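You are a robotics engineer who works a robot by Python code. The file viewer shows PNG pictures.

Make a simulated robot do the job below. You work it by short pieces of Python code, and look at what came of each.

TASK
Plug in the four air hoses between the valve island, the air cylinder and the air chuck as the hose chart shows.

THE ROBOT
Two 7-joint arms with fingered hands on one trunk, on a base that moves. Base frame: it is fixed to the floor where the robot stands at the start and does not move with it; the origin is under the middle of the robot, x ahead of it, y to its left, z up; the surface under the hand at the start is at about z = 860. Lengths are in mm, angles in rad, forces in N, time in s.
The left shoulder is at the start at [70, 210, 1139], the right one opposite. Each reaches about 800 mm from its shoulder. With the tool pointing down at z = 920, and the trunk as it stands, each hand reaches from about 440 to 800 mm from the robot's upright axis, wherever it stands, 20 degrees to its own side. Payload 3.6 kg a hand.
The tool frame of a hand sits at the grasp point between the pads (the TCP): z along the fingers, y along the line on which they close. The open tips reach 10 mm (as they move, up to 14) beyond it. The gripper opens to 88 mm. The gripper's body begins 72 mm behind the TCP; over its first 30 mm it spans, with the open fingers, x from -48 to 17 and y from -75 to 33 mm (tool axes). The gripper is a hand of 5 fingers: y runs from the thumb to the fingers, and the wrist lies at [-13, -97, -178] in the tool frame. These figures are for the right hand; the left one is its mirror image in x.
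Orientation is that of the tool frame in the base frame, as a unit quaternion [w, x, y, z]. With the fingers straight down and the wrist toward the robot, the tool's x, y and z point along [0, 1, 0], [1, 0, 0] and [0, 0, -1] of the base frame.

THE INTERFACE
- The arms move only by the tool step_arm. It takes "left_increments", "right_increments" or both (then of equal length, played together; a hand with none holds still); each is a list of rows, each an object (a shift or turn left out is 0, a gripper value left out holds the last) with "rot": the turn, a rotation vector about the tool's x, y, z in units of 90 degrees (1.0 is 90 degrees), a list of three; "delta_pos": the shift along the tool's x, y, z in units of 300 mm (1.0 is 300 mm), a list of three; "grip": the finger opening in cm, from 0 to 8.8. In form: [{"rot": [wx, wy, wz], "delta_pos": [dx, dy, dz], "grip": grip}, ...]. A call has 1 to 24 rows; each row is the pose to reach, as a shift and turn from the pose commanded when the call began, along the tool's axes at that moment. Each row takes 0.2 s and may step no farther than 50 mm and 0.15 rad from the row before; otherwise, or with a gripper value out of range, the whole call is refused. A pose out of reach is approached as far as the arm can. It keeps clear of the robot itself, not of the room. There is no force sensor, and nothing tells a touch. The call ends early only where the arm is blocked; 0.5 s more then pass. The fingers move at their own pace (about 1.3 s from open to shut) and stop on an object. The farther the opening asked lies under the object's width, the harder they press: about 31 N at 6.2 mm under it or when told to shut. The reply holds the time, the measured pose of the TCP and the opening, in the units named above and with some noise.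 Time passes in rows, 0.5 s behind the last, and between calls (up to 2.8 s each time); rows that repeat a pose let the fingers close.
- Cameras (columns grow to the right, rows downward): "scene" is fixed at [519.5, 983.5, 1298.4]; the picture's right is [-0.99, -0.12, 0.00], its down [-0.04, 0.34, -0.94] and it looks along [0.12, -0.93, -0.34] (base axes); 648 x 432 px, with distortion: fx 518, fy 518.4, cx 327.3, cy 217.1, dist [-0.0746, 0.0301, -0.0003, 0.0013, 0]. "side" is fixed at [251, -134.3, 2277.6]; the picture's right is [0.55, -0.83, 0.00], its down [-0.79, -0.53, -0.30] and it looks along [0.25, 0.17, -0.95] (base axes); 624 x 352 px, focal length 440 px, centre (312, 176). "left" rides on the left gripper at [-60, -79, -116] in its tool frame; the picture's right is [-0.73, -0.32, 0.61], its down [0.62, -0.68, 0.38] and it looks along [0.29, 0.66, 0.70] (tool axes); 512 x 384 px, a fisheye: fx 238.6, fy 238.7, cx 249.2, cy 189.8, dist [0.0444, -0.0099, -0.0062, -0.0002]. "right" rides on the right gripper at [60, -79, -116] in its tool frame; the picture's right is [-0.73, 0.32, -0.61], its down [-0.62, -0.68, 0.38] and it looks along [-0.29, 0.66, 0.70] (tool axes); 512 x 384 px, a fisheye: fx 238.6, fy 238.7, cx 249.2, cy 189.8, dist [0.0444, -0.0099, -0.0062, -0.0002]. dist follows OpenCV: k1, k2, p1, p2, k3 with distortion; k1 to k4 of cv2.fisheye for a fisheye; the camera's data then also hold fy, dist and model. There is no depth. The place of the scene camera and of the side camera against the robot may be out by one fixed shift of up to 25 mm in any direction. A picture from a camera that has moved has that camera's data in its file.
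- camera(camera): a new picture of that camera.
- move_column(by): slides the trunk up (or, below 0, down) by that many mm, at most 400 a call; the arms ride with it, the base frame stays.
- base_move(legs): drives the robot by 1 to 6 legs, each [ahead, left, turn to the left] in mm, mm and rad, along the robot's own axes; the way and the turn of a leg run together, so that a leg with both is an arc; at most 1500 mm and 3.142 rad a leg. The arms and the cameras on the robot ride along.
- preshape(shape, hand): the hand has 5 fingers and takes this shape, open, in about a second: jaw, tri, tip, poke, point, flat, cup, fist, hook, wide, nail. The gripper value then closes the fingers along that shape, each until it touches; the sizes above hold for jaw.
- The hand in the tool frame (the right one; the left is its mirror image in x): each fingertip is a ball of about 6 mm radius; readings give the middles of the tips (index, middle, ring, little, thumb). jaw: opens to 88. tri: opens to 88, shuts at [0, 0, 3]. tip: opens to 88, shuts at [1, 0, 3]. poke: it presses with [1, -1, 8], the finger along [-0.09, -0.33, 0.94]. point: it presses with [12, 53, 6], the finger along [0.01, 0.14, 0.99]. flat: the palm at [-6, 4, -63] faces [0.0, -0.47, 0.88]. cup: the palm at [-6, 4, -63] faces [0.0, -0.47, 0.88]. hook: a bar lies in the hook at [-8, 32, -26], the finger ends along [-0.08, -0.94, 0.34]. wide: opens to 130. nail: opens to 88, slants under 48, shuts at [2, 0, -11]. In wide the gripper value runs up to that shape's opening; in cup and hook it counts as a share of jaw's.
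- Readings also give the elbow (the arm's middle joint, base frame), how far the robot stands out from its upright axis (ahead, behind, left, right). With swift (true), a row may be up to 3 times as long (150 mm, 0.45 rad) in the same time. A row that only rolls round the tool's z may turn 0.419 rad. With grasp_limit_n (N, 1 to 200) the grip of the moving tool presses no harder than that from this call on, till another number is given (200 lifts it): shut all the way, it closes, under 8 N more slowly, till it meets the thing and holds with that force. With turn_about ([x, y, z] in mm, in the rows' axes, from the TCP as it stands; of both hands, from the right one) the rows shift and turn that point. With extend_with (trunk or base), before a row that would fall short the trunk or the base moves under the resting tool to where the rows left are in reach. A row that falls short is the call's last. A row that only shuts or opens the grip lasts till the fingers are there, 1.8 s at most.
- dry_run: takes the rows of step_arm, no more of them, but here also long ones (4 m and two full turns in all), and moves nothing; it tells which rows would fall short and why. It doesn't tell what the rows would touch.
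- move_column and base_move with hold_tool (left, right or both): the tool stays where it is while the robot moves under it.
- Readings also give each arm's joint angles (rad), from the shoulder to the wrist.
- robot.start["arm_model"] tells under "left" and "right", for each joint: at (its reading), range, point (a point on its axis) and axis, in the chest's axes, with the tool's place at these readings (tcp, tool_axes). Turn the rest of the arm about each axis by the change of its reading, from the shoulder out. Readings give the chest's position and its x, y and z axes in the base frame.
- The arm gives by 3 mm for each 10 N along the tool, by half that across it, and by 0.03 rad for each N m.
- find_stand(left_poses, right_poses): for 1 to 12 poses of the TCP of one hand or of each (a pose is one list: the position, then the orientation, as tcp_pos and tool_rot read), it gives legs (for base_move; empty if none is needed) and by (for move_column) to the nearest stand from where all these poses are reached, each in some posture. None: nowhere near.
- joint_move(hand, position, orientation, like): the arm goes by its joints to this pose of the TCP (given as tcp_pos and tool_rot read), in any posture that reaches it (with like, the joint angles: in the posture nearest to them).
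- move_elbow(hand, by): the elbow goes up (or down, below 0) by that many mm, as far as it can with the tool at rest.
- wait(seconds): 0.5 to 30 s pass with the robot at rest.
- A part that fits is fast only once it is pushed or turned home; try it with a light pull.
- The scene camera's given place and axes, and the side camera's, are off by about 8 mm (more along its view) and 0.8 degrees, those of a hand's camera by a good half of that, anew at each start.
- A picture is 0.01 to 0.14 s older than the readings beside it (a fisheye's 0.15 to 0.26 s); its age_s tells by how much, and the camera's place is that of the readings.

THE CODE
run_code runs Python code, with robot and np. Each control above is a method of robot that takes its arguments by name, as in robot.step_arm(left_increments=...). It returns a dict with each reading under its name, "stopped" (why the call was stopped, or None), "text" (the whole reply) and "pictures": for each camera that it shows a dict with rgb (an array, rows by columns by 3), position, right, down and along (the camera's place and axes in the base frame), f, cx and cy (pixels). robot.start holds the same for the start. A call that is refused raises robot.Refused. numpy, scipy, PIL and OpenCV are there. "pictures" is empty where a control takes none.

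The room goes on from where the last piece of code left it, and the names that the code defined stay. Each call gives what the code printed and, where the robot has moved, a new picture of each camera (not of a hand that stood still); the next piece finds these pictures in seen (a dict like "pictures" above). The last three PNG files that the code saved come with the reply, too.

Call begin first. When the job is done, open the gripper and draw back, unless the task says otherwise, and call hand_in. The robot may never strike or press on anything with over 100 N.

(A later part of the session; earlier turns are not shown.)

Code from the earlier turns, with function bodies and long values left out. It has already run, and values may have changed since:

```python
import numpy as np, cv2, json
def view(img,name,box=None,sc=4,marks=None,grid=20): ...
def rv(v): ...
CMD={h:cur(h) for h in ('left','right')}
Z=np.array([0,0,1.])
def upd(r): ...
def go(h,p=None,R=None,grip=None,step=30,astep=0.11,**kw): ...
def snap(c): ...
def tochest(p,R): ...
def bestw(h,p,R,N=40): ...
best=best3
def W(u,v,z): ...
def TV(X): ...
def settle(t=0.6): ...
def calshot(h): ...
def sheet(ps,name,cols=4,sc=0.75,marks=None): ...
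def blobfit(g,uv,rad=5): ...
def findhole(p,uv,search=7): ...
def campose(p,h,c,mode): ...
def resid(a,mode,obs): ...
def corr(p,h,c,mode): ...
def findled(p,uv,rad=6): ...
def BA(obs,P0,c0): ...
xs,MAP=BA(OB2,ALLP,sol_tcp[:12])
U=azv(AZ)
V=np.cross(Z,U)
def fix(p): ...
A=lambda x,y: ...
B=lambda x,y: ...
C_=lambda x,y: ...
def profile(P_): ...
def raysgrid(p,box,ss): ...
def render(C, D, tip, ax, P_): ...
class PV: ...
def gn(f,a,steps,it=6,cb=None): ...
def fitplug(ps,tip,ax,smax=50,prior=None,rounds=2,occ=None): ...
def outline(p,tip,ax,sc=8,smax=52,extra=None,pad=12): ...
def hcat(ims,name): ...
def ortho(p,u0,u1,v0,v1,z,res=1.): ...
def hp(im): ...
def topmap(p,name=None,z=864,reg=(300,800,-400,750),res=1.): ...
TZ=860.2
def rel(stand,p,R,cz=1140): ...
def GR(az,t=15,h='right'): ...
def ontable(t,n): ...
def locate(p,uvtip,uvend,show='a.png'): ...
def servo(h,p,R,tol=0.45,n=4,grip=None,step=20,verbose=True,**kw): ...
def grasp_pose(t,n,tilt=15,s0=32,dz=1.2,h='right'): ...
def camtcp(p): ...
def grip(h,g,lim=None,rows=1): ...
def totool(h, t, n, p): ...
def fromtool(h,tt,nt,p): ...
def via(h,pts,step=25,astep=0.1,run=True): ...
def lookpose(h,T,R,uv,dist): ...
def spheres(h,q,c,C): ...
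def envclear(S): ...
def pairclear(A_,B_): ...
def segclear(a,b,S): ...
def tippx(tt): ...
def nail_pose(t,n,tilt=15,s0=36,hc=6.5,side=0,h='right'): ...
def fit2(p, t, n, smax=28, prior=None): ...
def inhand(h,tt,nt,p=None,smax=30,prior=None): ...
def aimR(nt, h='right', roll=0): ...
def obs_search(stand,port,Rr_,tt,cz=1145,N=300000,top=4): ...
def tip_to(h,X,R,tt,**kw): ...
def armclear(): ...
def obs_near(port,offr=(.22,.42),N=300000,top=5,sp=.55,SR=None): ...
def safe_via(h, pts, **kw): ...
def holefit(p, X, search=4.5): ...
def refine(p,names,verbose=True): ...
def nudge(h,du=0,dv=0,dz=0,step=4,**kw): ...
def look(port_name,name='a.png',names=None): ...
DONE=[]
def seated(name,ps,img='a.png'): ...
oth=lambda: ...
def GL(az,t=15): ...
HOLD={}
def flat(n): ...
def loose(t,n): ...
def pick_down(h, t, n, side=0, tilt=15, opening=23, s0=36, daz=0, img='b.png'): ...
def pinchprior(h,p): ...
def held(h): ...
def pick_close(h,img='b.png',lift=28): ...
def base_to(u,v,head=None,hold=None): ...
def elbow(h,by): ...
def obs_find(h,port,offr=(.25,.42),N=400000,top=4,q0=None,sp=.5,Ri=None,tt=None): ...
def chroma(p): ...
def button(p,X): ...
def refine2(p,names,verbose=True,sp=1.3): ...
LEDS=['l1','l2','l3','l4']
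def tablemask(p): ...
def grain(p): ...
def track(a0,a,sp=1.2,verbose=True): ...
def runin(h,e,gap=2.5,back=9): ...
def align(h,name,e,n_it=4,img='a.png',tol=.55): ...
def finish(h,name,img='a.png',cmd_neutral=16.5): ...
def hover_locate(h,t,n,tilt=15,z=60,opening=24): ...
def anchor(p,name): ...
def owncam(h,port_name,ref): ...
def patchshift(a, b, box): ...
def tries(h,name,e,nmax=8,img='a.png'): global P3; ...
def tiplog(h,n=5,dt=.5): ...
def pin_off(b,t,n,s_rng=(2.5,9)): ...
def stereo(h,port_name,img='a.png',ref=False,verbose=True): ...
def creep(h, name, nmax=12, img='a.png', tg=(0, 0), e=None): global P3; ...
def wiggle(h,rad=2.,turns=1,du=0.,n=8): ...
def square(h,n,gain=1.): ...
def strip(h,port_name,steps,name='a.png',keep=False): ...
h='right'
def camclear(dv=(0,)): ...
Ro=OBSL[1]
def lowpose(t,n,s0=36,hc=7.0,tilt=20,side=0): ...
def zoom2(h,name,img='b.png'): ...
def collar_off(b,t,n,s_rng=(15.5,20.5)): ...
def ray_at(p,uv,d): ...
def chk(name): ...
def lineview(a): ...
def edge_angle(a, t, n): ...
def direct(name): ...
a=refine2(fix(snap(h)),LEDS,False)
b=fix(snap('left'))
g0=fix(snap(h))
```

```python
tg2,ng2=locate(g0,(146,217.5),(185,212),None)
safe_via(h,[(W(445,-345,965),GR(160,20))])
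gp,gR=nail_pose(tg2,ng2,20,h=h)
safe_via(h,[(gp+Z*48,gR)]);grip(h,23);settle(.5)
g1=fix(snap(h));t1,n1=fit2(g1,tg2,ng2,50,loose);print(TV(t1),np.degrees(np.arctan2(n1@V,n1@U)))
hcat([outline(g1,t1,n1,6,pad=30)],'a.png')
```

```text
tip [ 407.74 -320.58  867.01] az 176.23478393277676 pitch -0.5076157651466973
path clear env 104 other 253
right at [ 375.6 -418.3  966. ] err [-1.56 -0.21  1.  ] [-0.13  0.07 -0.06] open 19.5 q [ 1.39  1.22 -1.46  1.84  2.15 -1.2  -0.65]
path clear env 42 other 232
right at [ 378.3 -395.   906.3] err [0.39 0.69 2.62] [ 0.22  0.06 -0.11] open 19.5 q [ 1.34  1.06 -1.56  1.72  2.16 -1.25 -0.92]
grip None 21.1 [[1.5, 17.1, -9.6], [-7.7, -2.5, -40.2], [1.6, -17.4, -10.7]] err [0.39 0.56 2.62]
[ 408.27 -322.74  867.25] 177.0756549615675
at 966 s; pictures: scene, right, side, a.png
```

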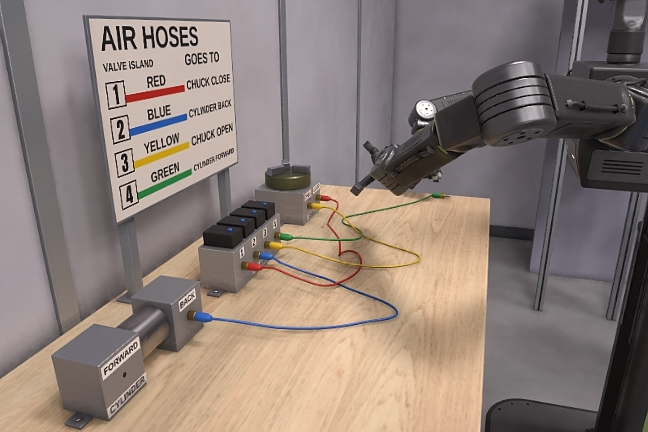

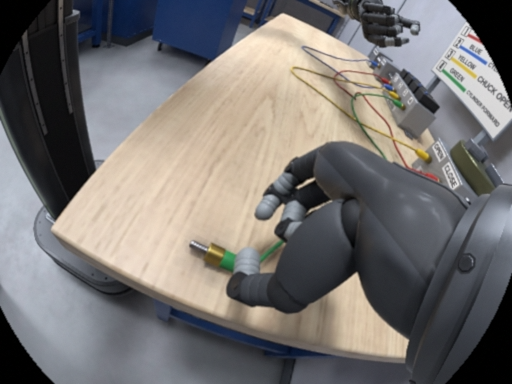

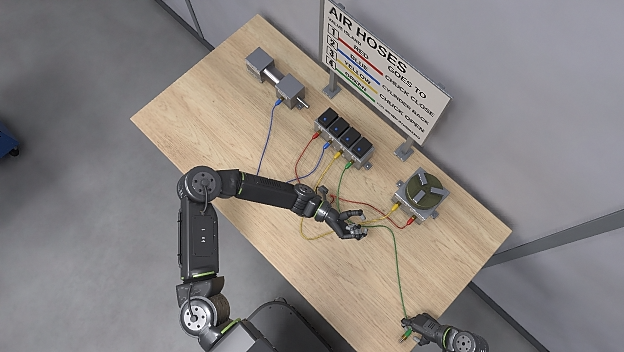

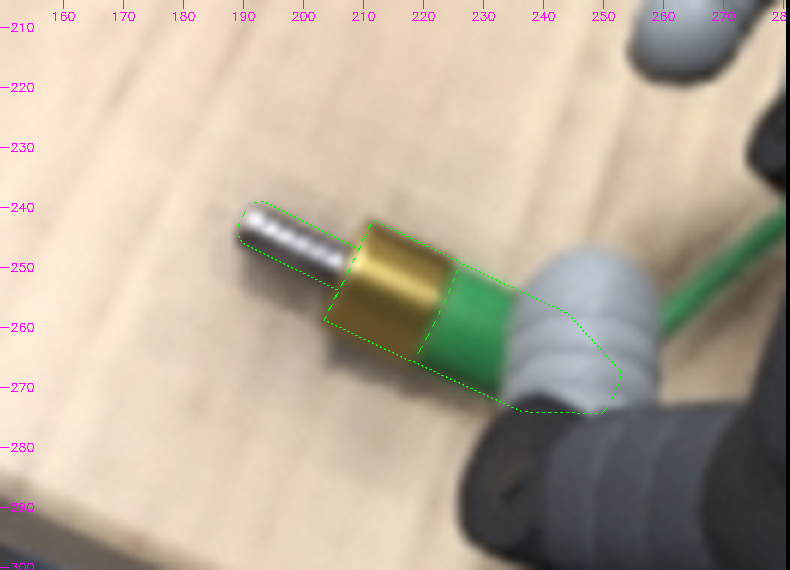

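```python
r=pick_down(h,t1,n1,tilt=20,opening=23,s0=37,daz=-4)
```

```text
moved by [ 0.55  0.3  -0.51] az 175.6 pitch -1.0
command offset [-0.61  2.42 -0.97]
right at [ 379.1 -396.7  855.6] err [-0.27 -0.99  3.19] [ 0.12  0.05 -0.02] open 22.6 q [ 1.23  1.05 -1.57  1.68  2.12 -1.13 -0.94]
in tool [36.42 -3.91  1.37] [ 0.93 -0.07  0.37] [[2.4, 17.0, -11.2], [2.8, -17.6, -12.2]]
at 971 s; pictures: scene, right, side, b.png
```

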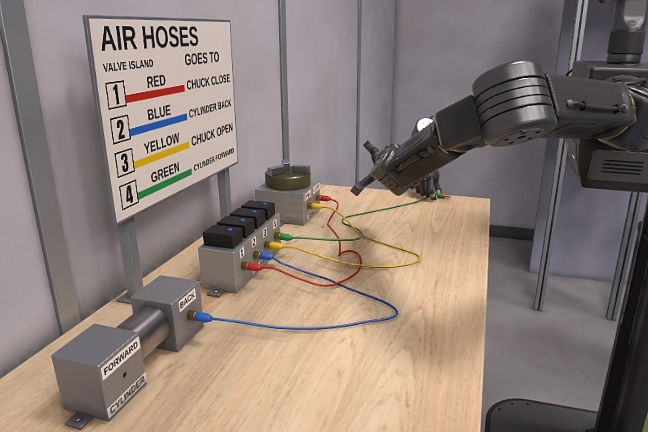

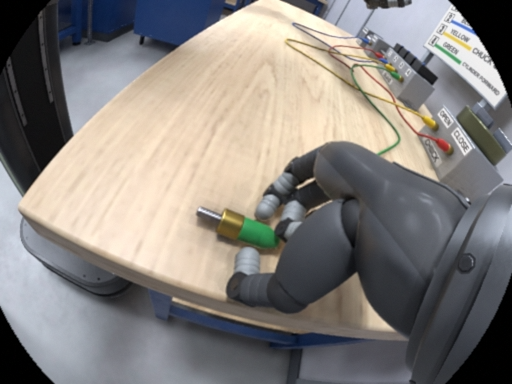

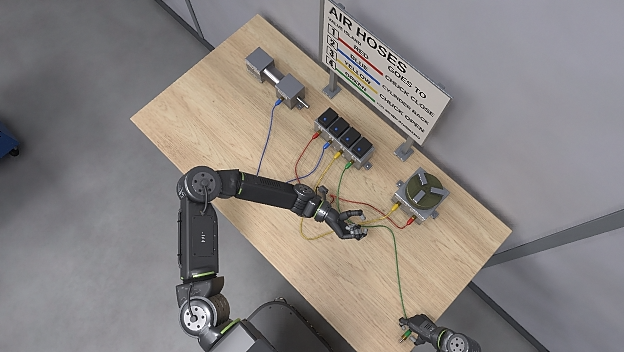

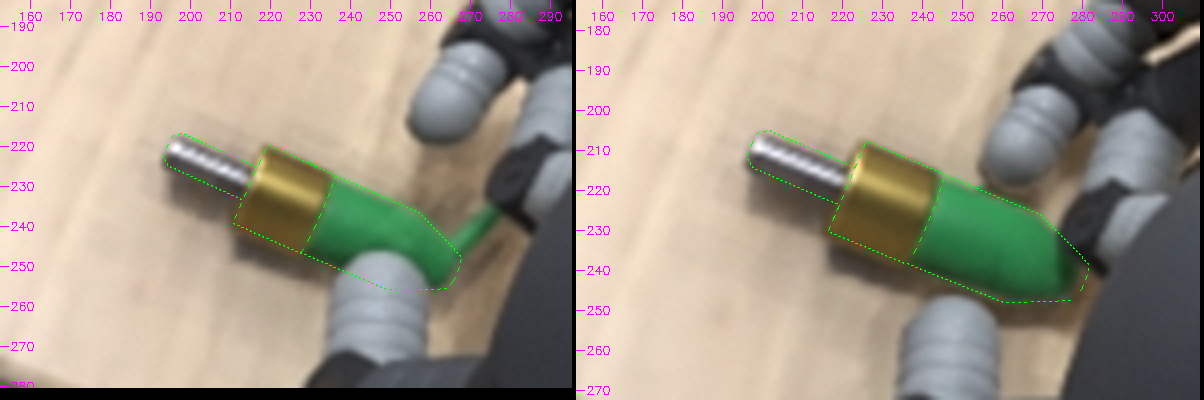

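```python
pick_close(h)
via(h,[(W(415,-315,930),GR(165,20))],step=12)
base_to(30,120)
i=held(h)
topmap(snap('side'),'a.png')
```

```text
grip None 13.5 [[3.0, 10.6, -10.6], [-7.7, -2.5, -40.2], [2.1, -14.6, -12.2]] err [0.31 1.28 1.69]
in hand tip [36.43 -3.7   3.33] px [196.26 209.6 ] yaw -4.6 pitch 25.5 finger offs [[10.1, 2.6], [-12.4, 0.7]] open 10.4
grip None 10.4 [[3.2, 8.8, -10.4], [-7.8, -2.9, -45.5], [3.1, -12.8, -11.7]] err [-0.61 -2.13  0.59]
in hand tip [36.6  -3.91  2.83] px [196.23 209.41] yaw -3.5 pitch 25.3 finger offs [[10.4, 2.4], [-11.1, 0.8]] open 10.4
right at [ 352.3 -384.3  930.1] err [-0.63 -1.03  0.1 ] [ 0.26 -0.11  0.12] open 10.0 q [ 1.35  1.21 -1.53  1.95  2.11 -1.11 -0.67]
base None U,V 31 118 head -10.7 chest z 1163.1 L [ 567.92  200.62 1050.6 ] R [419.24 -89.96 929.9 ]
in hand tip [37.09 -3.75  2.88] px [195.67 208.72] yaw -3.2 pitch 25.2 finger offs [[10.5, 2.4], [-11.1, 0.9]] open 10.0
at 977 s; pictures: scene, right, left, side, b.png, a.png
```

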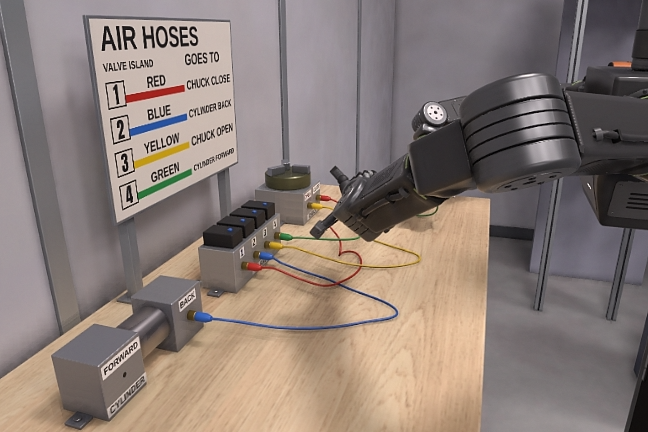

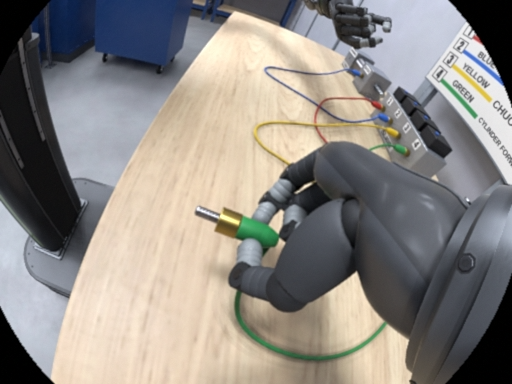

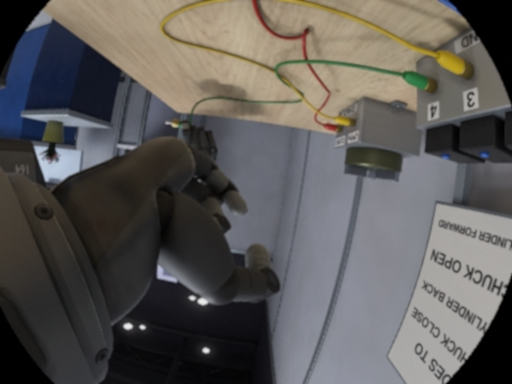

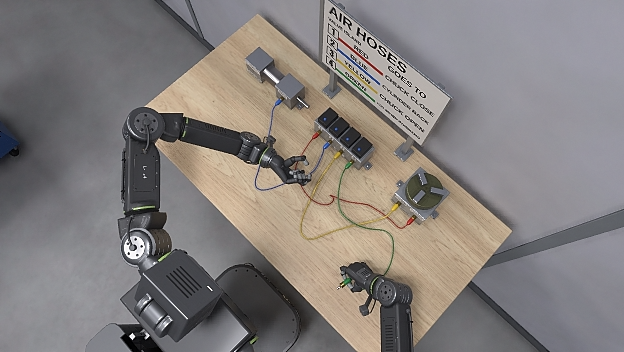

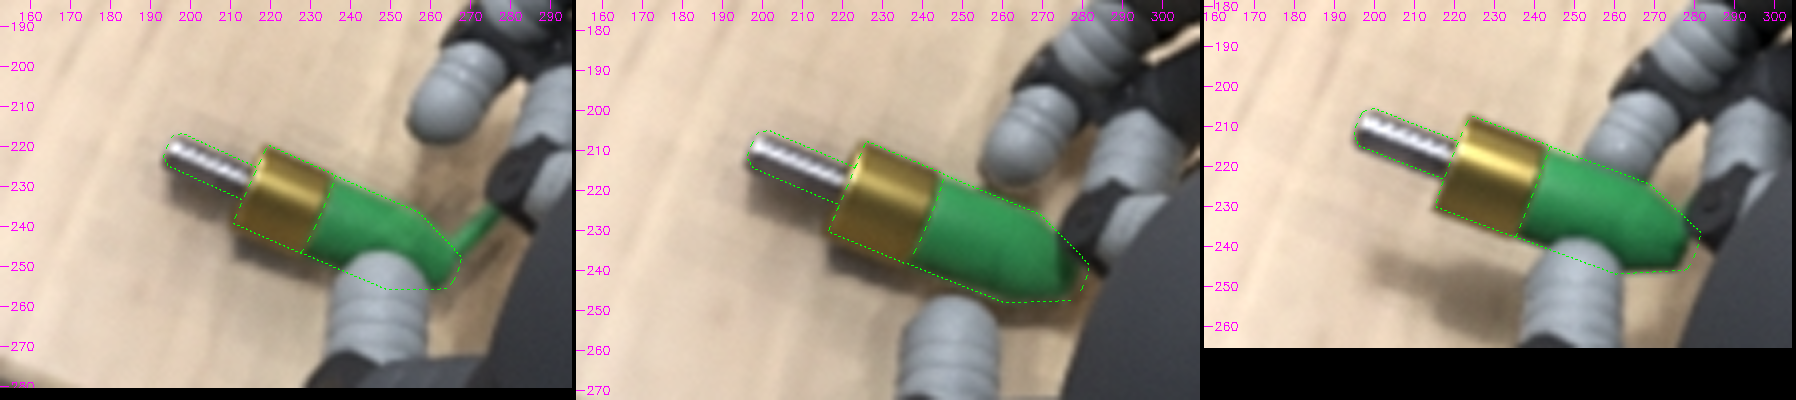

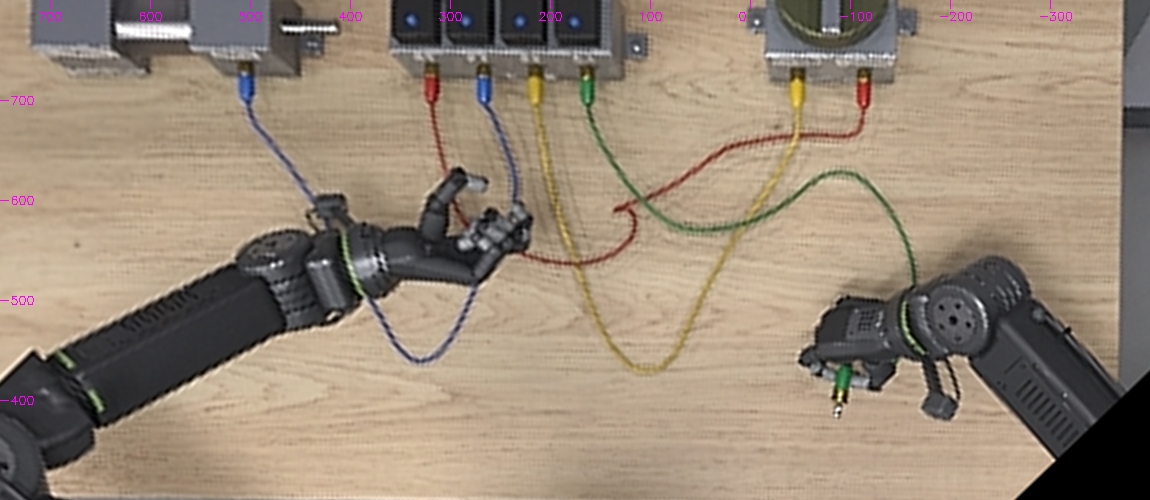

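```python
via(h,[(W(420,-92,940),GR(145,20))],step=12)
base_to(30,300,hold='right')
via(h,[(W(425,-85,990),GR(110,20))],step=12)
base_to(30,540)
i=held(h);hcat([i],'b.png')
topmap(snap('side'),'a.png')
```

```text
right at [ 396.  -165.8  940.8] err [-1.19 -1.16  0.8 ] [-0.01  0.21 -0.08] open 10.0 q [ 1.36  1.35 -1.53  2.1   1.97 -0.9  -0.3 ]
base None U,V 31 295 head -11.2 chest z 1162.7 L [ 567.63  377.96 1050.7 ] R [419.95 -95.62 938.7 ]
right at [ 401.7 -157.   990.3] err [-1.64  1.64  0.3 ] [ 0.21 -0.2   0.25] open 9.9 q [ 1.27  1.77 -1.35  2.    2.06 -0.89 -0.2 ]
base None U,V 28 538 head -10.9 chest z 1163.5 L [ 564.   619.3 1050.7] R [421.4  156.49 991.8 ]
in hand tip [36.96 -2.48  4.11] px [195.9  207.93] yaw -1.1 pitch 27.0 finger offs [[11.4, 1.9], [-11.0, 1.0]] open 9.9
at 987 s; pictures: scene, right, left, side, b.png, a.png
```

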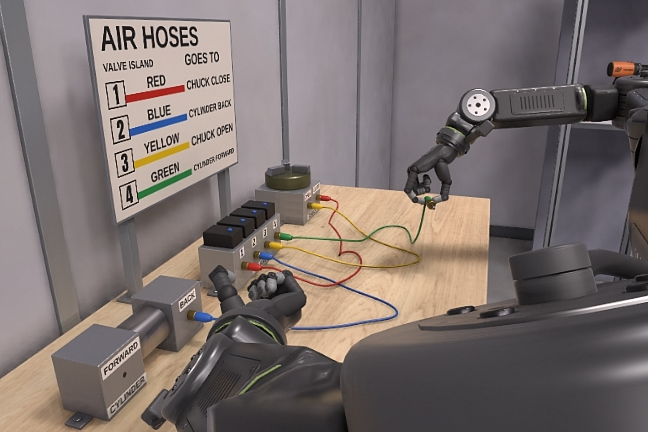

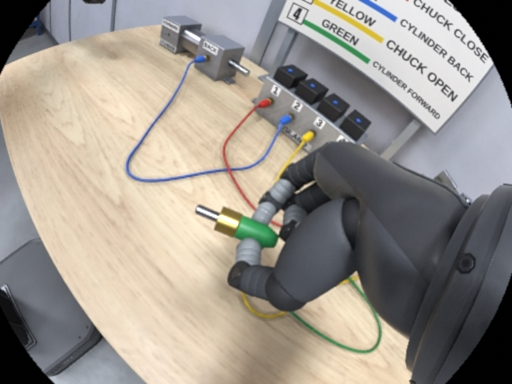

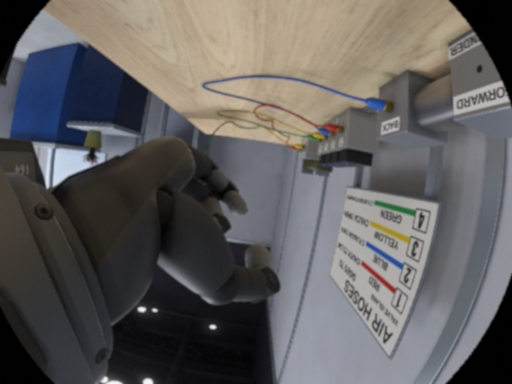

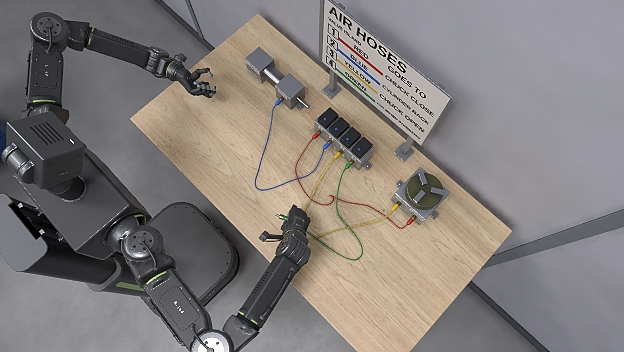

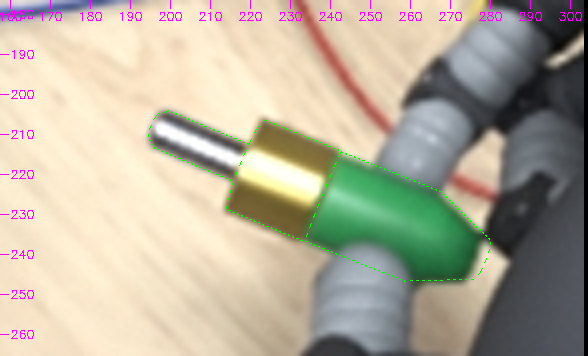

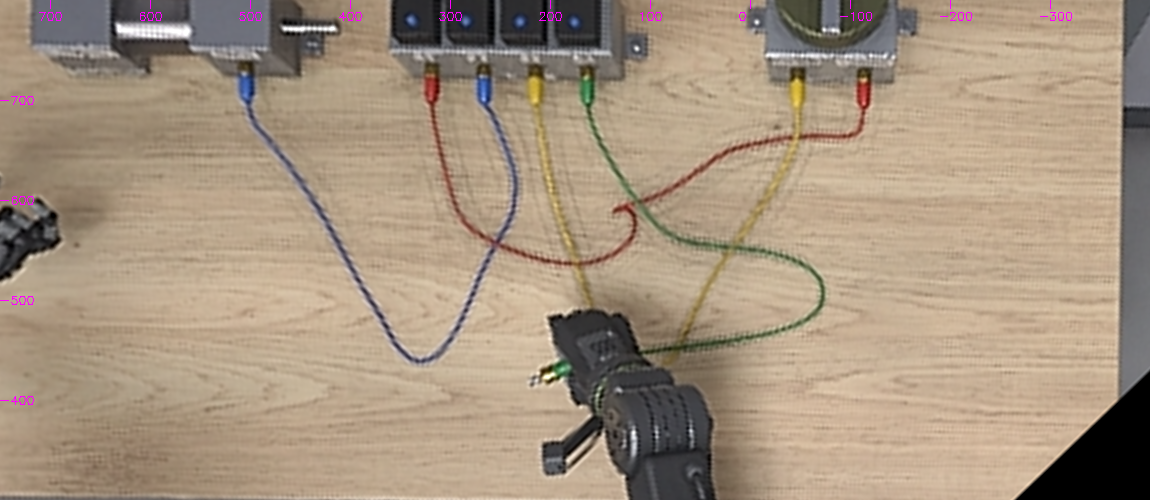

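```python
via(h,[(W(430,150,1060),GR(102,20))],step=12)
print(camclear(np.arange(0,600,20)))
base_to(30,790)
i=held(h);s=snap('scene');hcat([view(s['rgb'],None,(200,150,480,360),3.5,None,20),i],'b.png')
topmap(snap('side'),'a.png')
```

```text
right at [ 450.1   71.1 1058.5] err [ 0.38 -0.7  -1.5 ] [ 0.29 -0.09  0.12] open 9.9 q [ 1.32  1.77 -1.17  2.    1.99 -1.03  0.08]
[46, 323]
base None U,V 32 784 head -10.9 chest z 1161.4 L [ 566.69  864.52 1050.9 ] R [ 431.29  394.97 1058.  ]
in hand tip [36.34 -1.68  5.37] px [196.39 208.26] yaw -0.1 pitch 28.6 finger offs [[11.2, 1.5], [-11.2, 0.8]] open 9.9
at 991 s; pictures: scene, right, left, side, b.png, a.png
```

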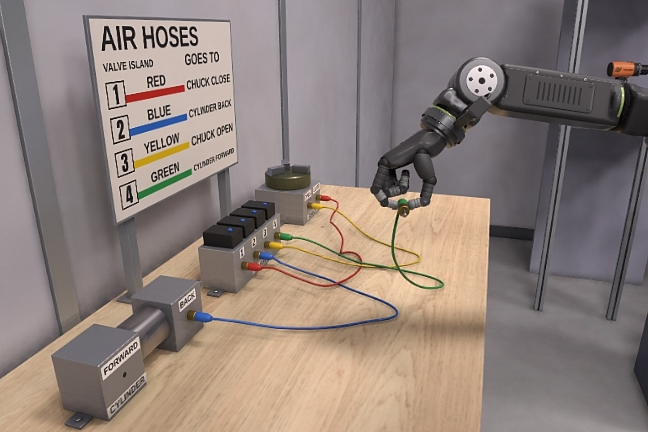

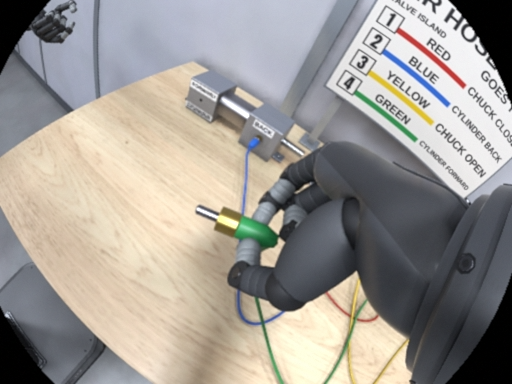

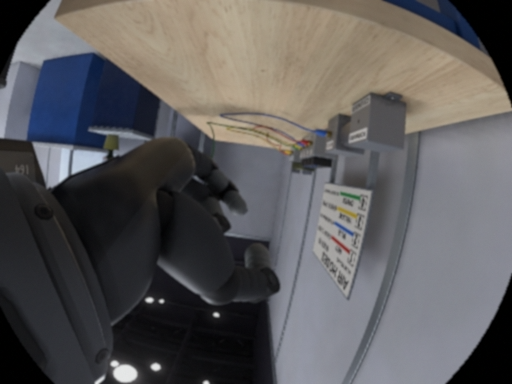

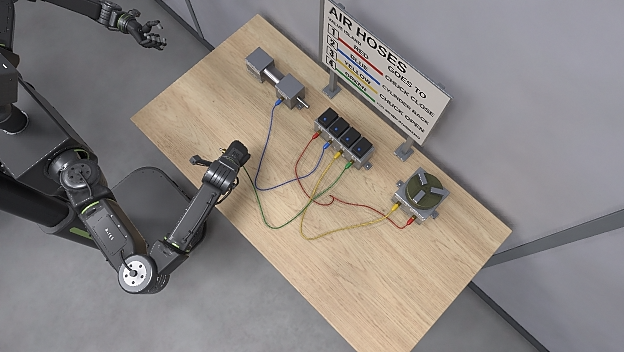

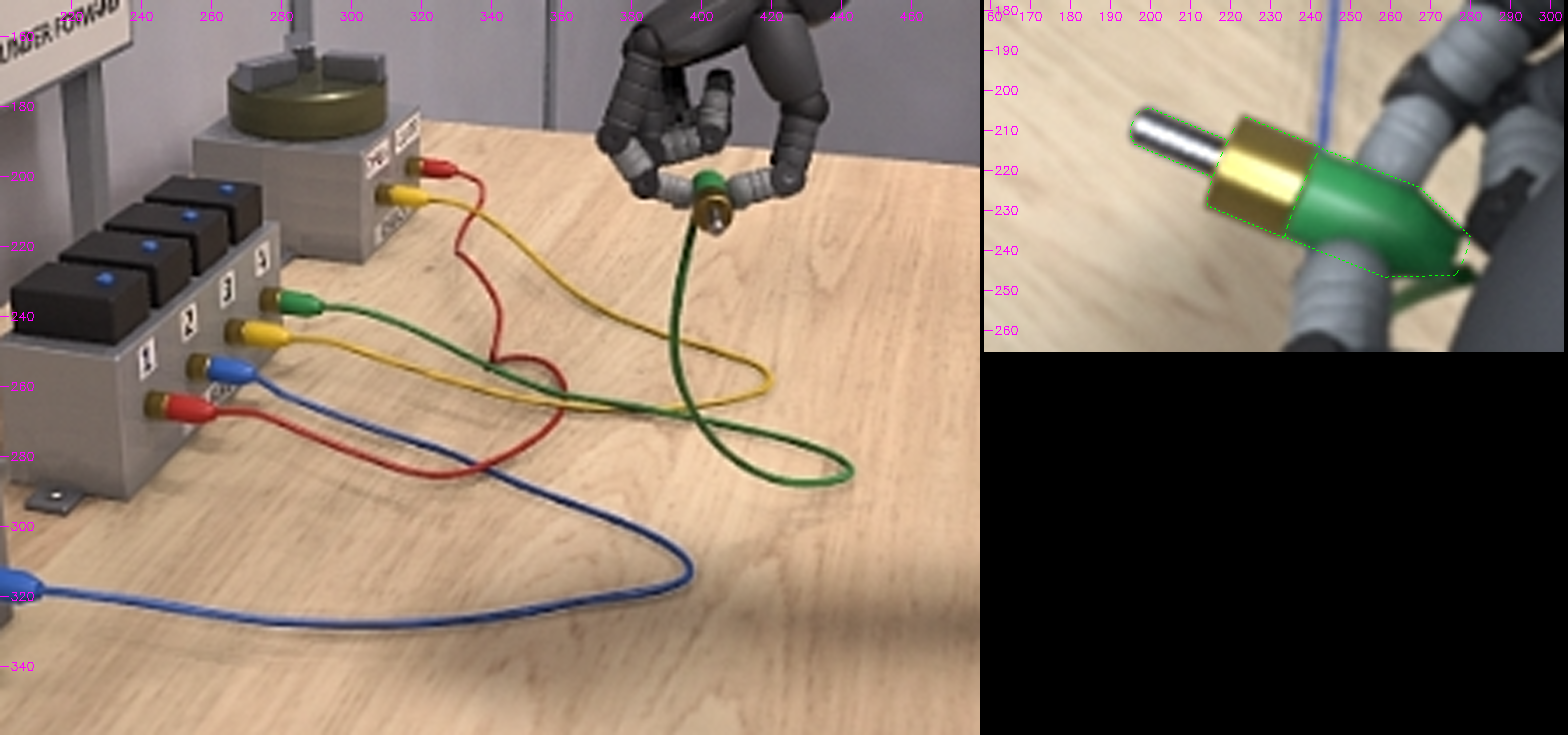

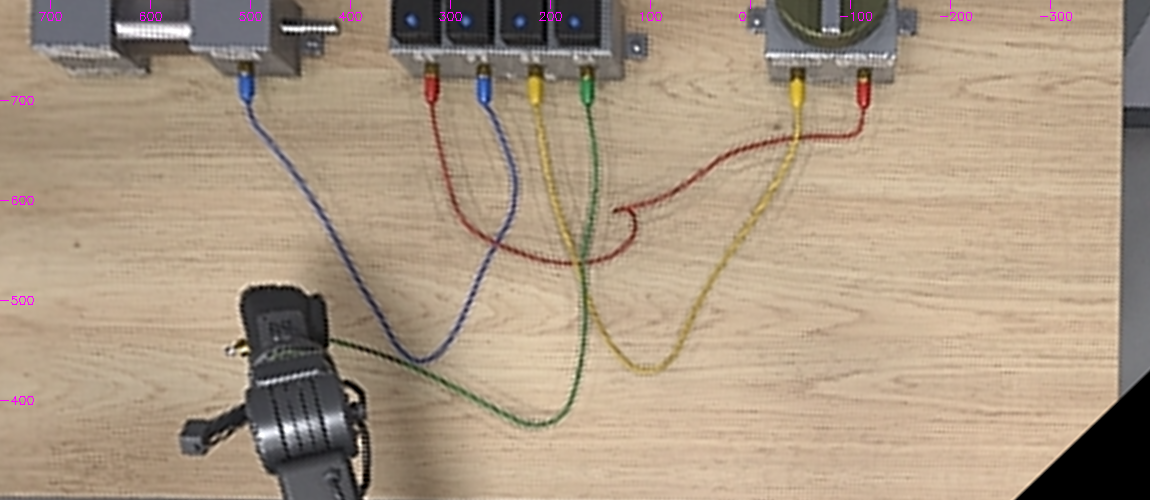

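```python
via(h,[(W(450,390,1110),GR(95,20))],step=12)
base_to(30,970)
i=held(h);s=snap('scene');hcat([view(s['rgb'],None,(150,120,480,380),3,None,20),i],'b.png')
topmap(snap('side'),'a.png');print(camclear(np.arange(0,180,20)))
```

```text
right at [ 511.1  305.7 1110.7] err [-0.64  1.19  0.7 ] [-0.2  -0.16  0.03] open 9.8 q [ 1.36  1.69 -1.02  1.95  1.9  -1.18  0.29]
base None U,V 30 972 head -11.3 chest z 1162.2 L [ 566.66 1051.75 1049.9 ] R [ 449.96  578.24 1111.  ]
in hand tip [35.04 -3.07  6.61] px [196.13 211.97] yaw -3.2 pitch 29.5 finger offs [[11.5, 2.1], [-11.0, -0.1]] open 9.5
[229, 292]
at 995 s; pictures: scene, right, left, side, b.png, a.png
```

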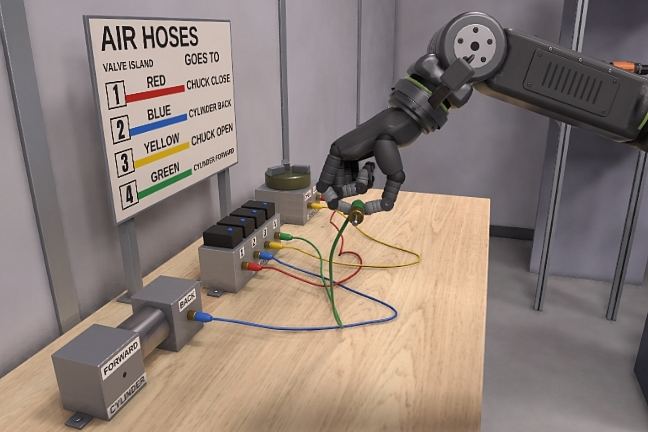

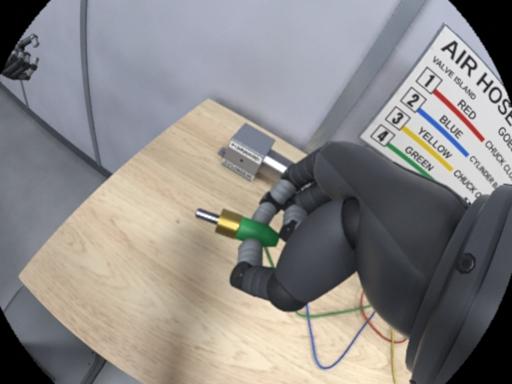

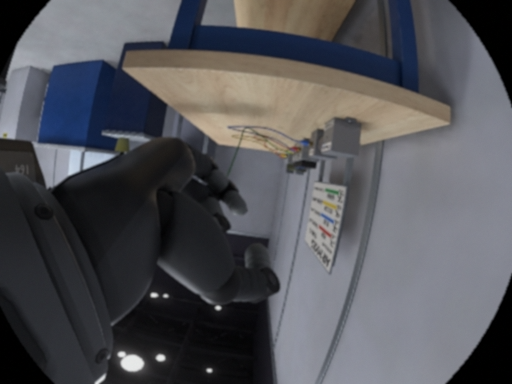

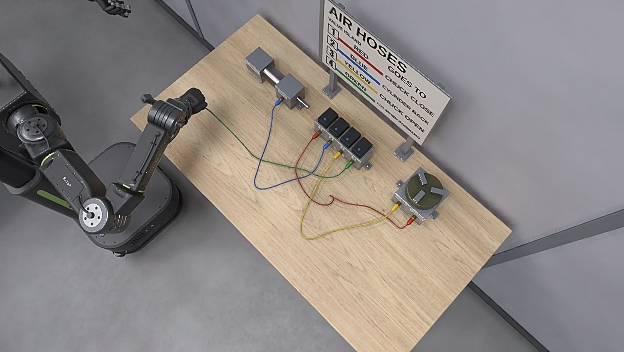

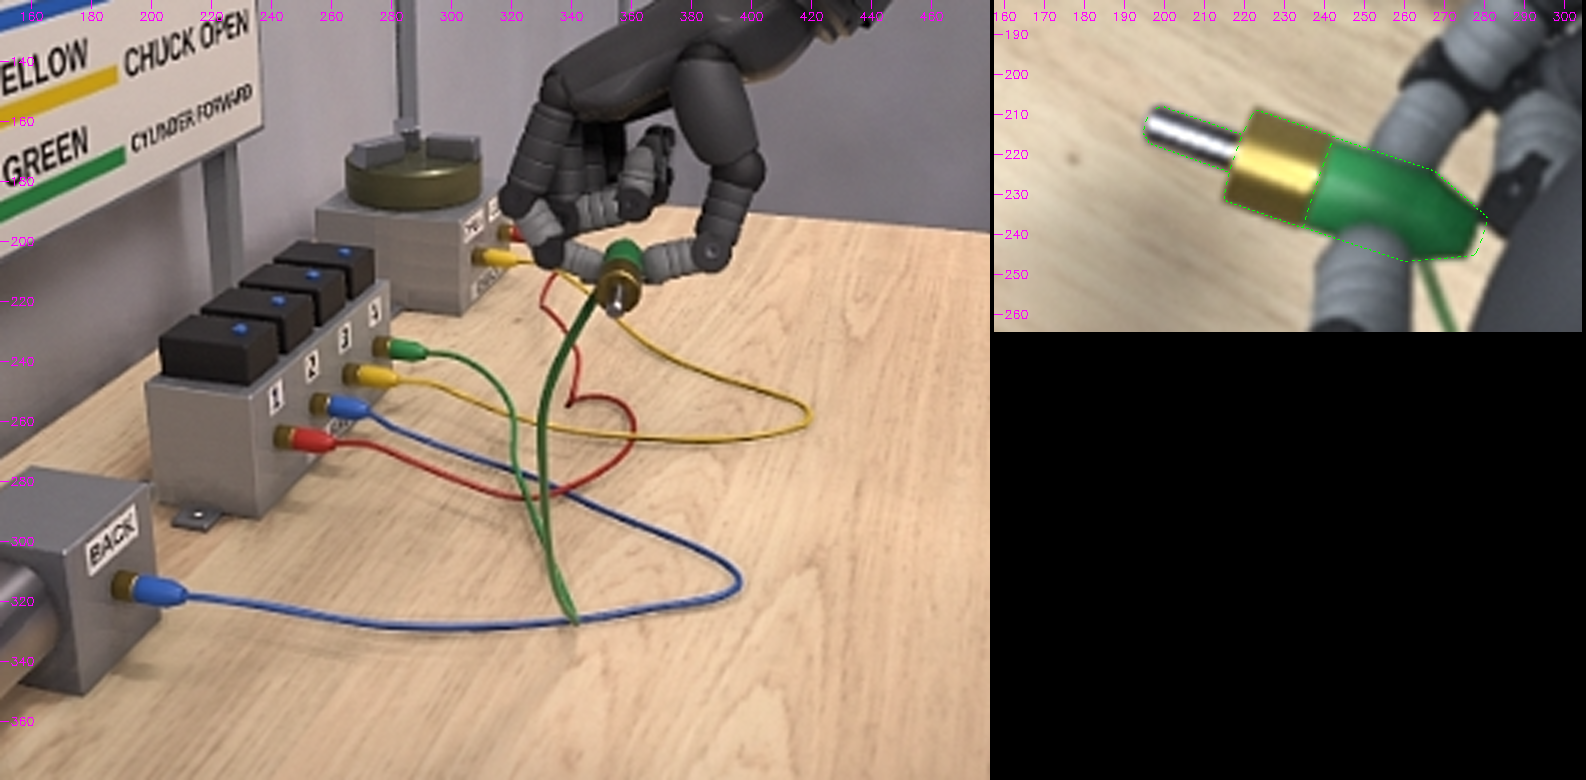

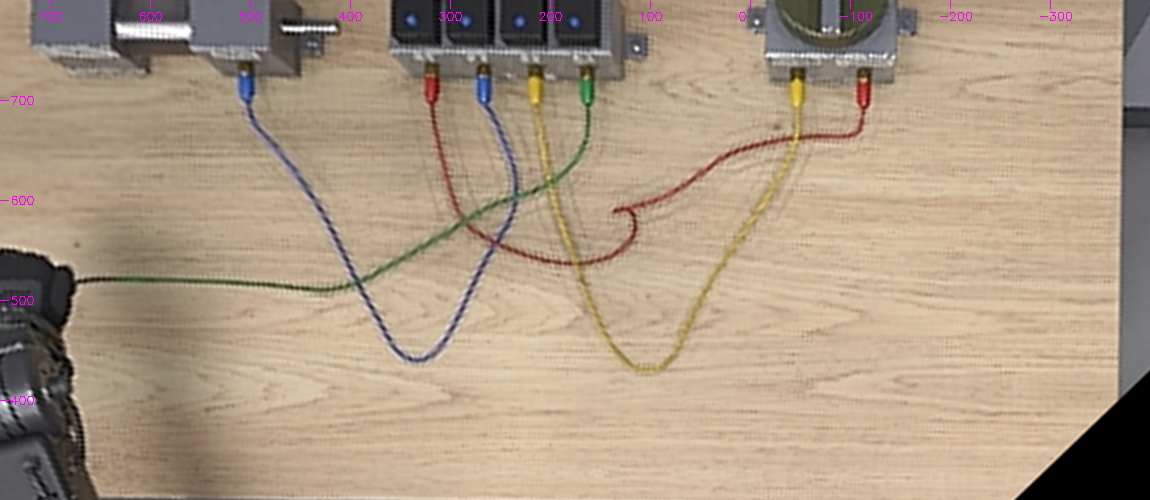

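```python
via(h,[(W(500,610,1020),GR(75,20)),(W(530,640,965),GR(60,22))],step=12)
base_to(30,1115,hold='right');i1=held(h)
tt,nt=HOLD[h];X=MAP['fwd']
for rl in (0,8): 
    Ri=aimR(nt,h,rl);print(rl,bestw(h,X-U*60-Ri@tt,Ri),bestw(h,X+U*18-Ri@tt,Ri)[0])
ROLL=5;Ri=aimR(nt,h,ROLL)
via(h,[(W(585,650,915),GR(25,25)),(X-U*55-Ri@tt,Ri)],step=12)
i2=held(h);hcat([i1,i2],'b.png');topmap(snap('side'),'a.png');print(camclear())
```

```text
right at [635.1 537.2 964.4] err [ 0.52  0.73 -0.6 ] [-0.16 -0.1   0.17] open 9.5 q [ 1.1   1.42 -1.19  2.14  0.9  -1.02  1.51]
base None U,V 31 1112 head -11.2 chest z 1161.4 L [ 566.25 1193.5  1050.9 ] R [530.09 637.91 965.7 ]
in hand tip [34.19 -2.97  8.76] px [195.75 213.79] yaw -1.9 pitch 34.0 finger offs [[12.2, 1.8], [-10.9, -0.0]] open 9.6
0 (np.float64(0.2782922756235173), array([ 1.71,  1.  , -2.2 ,  1.52,  0.73, -1.14,  2.72])) 0.41097374923046837
8 (np.float64(0.35802428733158664), array([ 1.69,  1.05, -2.12,  1.5 ,  0.83, -1.06,  2.64])) 0.47864167749150677
right at [734.7 516.4 889.3] err [ 0.23 -0.43 -1.12] [ 0.08  0.05 -0.26] open 9.6 q [ 1.01  1.06 -1.16  1.5   0.54 -1.31  2.37]
in hand tip [32.84 -3.23 10.78] px [195.84 216.43] yaw -2.5 pitch 37.8 finger offs [[12.0, 1.8], [-11.0, -0.0]] open 9.6
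[316, 299]
at 1005 s; pictures: scene, right, left, side, b.png, a.png
```

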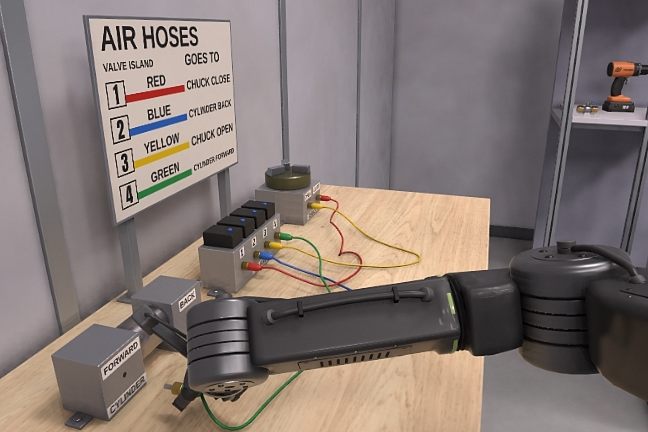

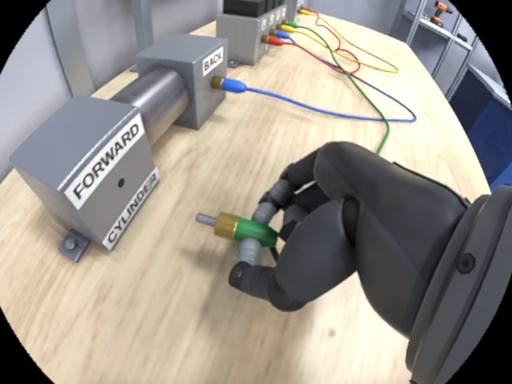

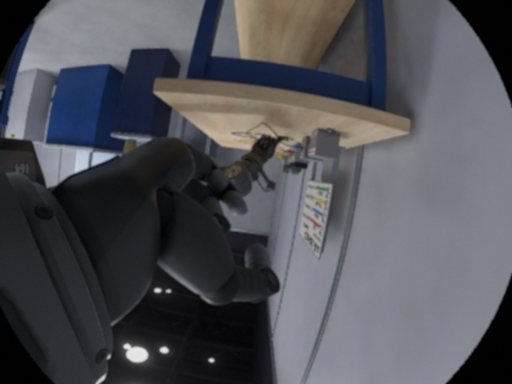

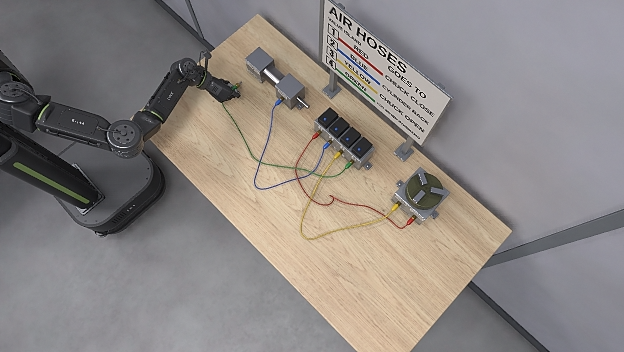

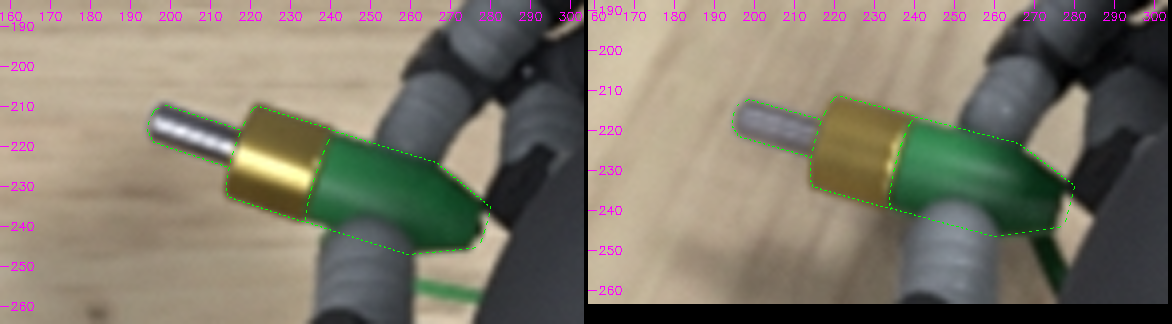

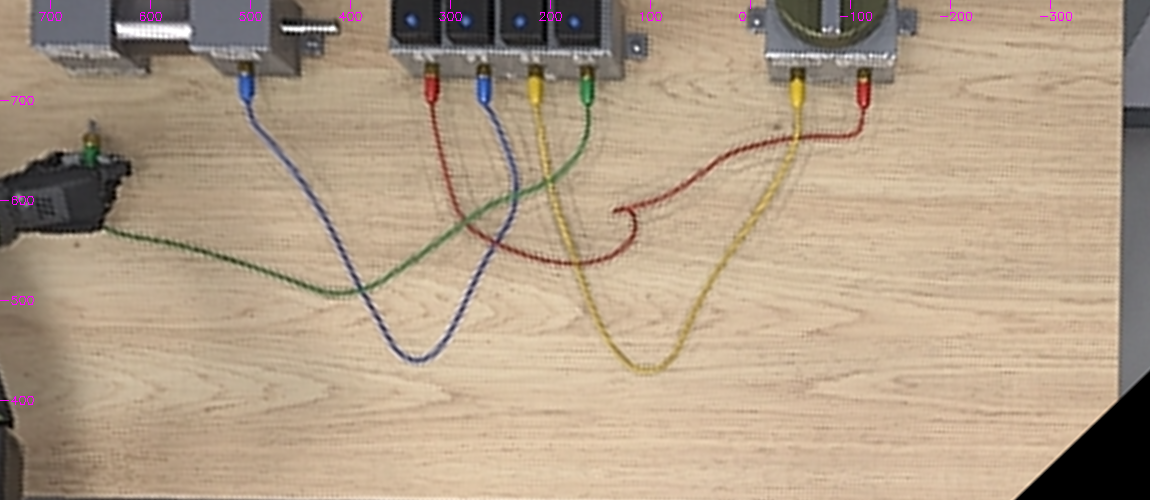

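```python
r=upd(robot.move_elbow(hand=h,by=100));print(r['right_joint angles'])
gR=GR(6,20);c=W(652,640,TZ+6.8);gp=c-gR@np.array([2,0,-11.])
print(bestw(h,gp,gR)[0])
ok=via(h,[(gp+Z*30,gR),(gp+Z*14,gR)],step=6)
if ok:
    go(h,gp,gR,step=2);g2=fix(snap(h));grip(h,22,200,2);settle(.5)
    g3=fix(snap(h));t=c+flat(rv(Z*np.radians(8))@U)*37;t[2]=TZ+7;t3,n3=fit2(g3,t,rv(Z*np.radians(8))@U,40,loose);print(TV(t3),totool(h,t3,n3,g3))
    hcat([view(g2['rgb'],None,(170,160,320,310),4,None,10),view(g3['rgb'],None,(170,160,320,310),4,None,10),outline(g3,t3,n3,5,pad=25)],'a.png')
```

```text
[1.449, 1.082, -1.782, 1.506, 0.703, -1.183, 2.559]
0.37578459161050315
right at [756.6 515.6 869.8] err [ 0.05  0.78 -0.18] [ 0.07 -0.28 -0.25] open 9.6 q [ 1.45  0.92 -1.79  1.26  0.82 -1.19  2.2 ]
right at [756.5 514.3 856.1] err [-0.05 -0.52  0.12] [ 0.07 -0.28 -0.25] open 9.9 q [ 1.42  0.91 -1.79  1.24  0.81 -1.17  2.21]
grip None 21.4 [[2.1, 15.7, -11.4], [-8.2, -2.9, -41.6], [2.4, -15.4, -12.6]] err [-0.78  0.66 -1.38]
[692.45 634.49 867.42] (array([40.29,  9.36,  2.28]), array([0.91, 0.25, 0.33]))
at 1012 s; pictures: scene, right, side, a.png
```

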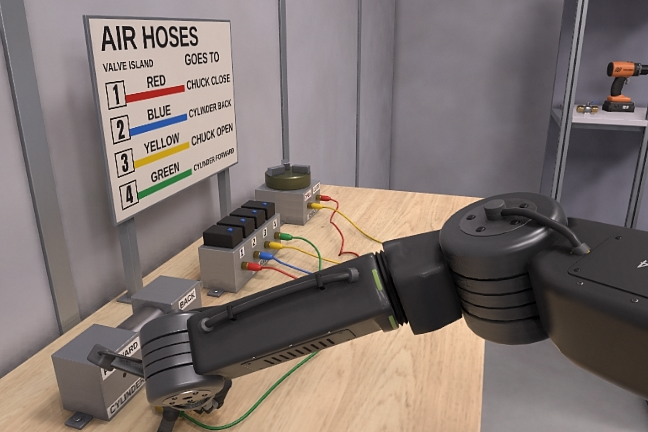

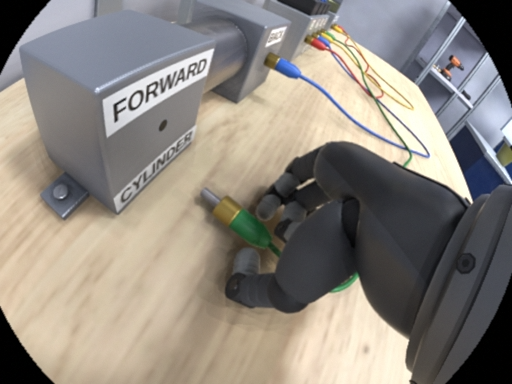

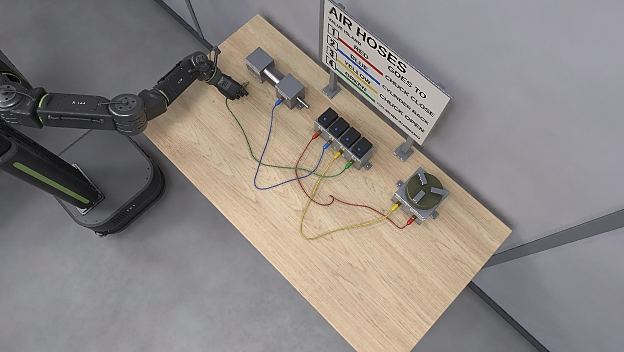

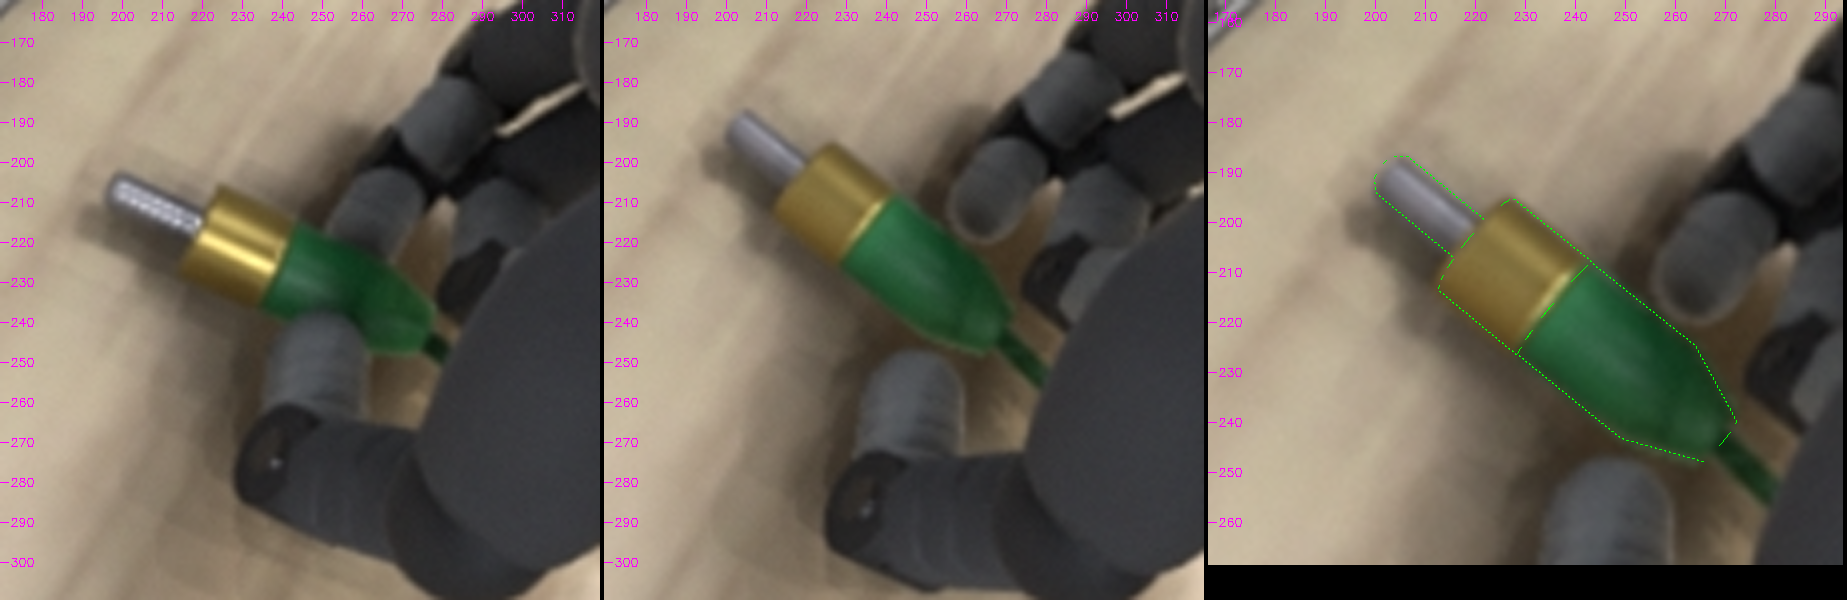

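```python
az3=np.degrees(np.arctan2(n3@V,n3@U));print(az3)
a_,b_=totool(h,t3,n3,g3);pc,Rc=CMD[h];tc=pc+Rc@a_
gR=GR(az3-2,20);c=tc-flat(n3)*37;c[2]=TZ+8;gp=c-gR@np.array([2,0,-11.])
print(bestw(h,gp,gR))
if via(h,[(gp,gR)],step=1.5,astep=.04):
    settle(.5);g3=fix(snap(h));t3,n3=fit2(g3,t3,n3,45,loose);HOLD[h]=totool(h,t3,n3,g3);print(HOLD[h]);hcat([outline(g3,t3,n3,5,pad=30)],'a.png')
```

```text
-8.845428484733517
(np.float64(0.25646441395668784), array([ 1.64,  0.67, -2.29,  1.03,  1.2 , -1.16,  2.47]))
right at [761.5 515.5 855.3] err [ 0.31  1.45 -1.88] [ 0.    0.08 -0.18] open 21.6 q [ 1.42  0.77 -1.79  1.05  0.89 -1.34  2.37]
(array([36.62, -0.96,  0.08]), array([ 0.96, -0.04,  0.29]))
at 1015 s; pictures: scene, right, side, a.png
```

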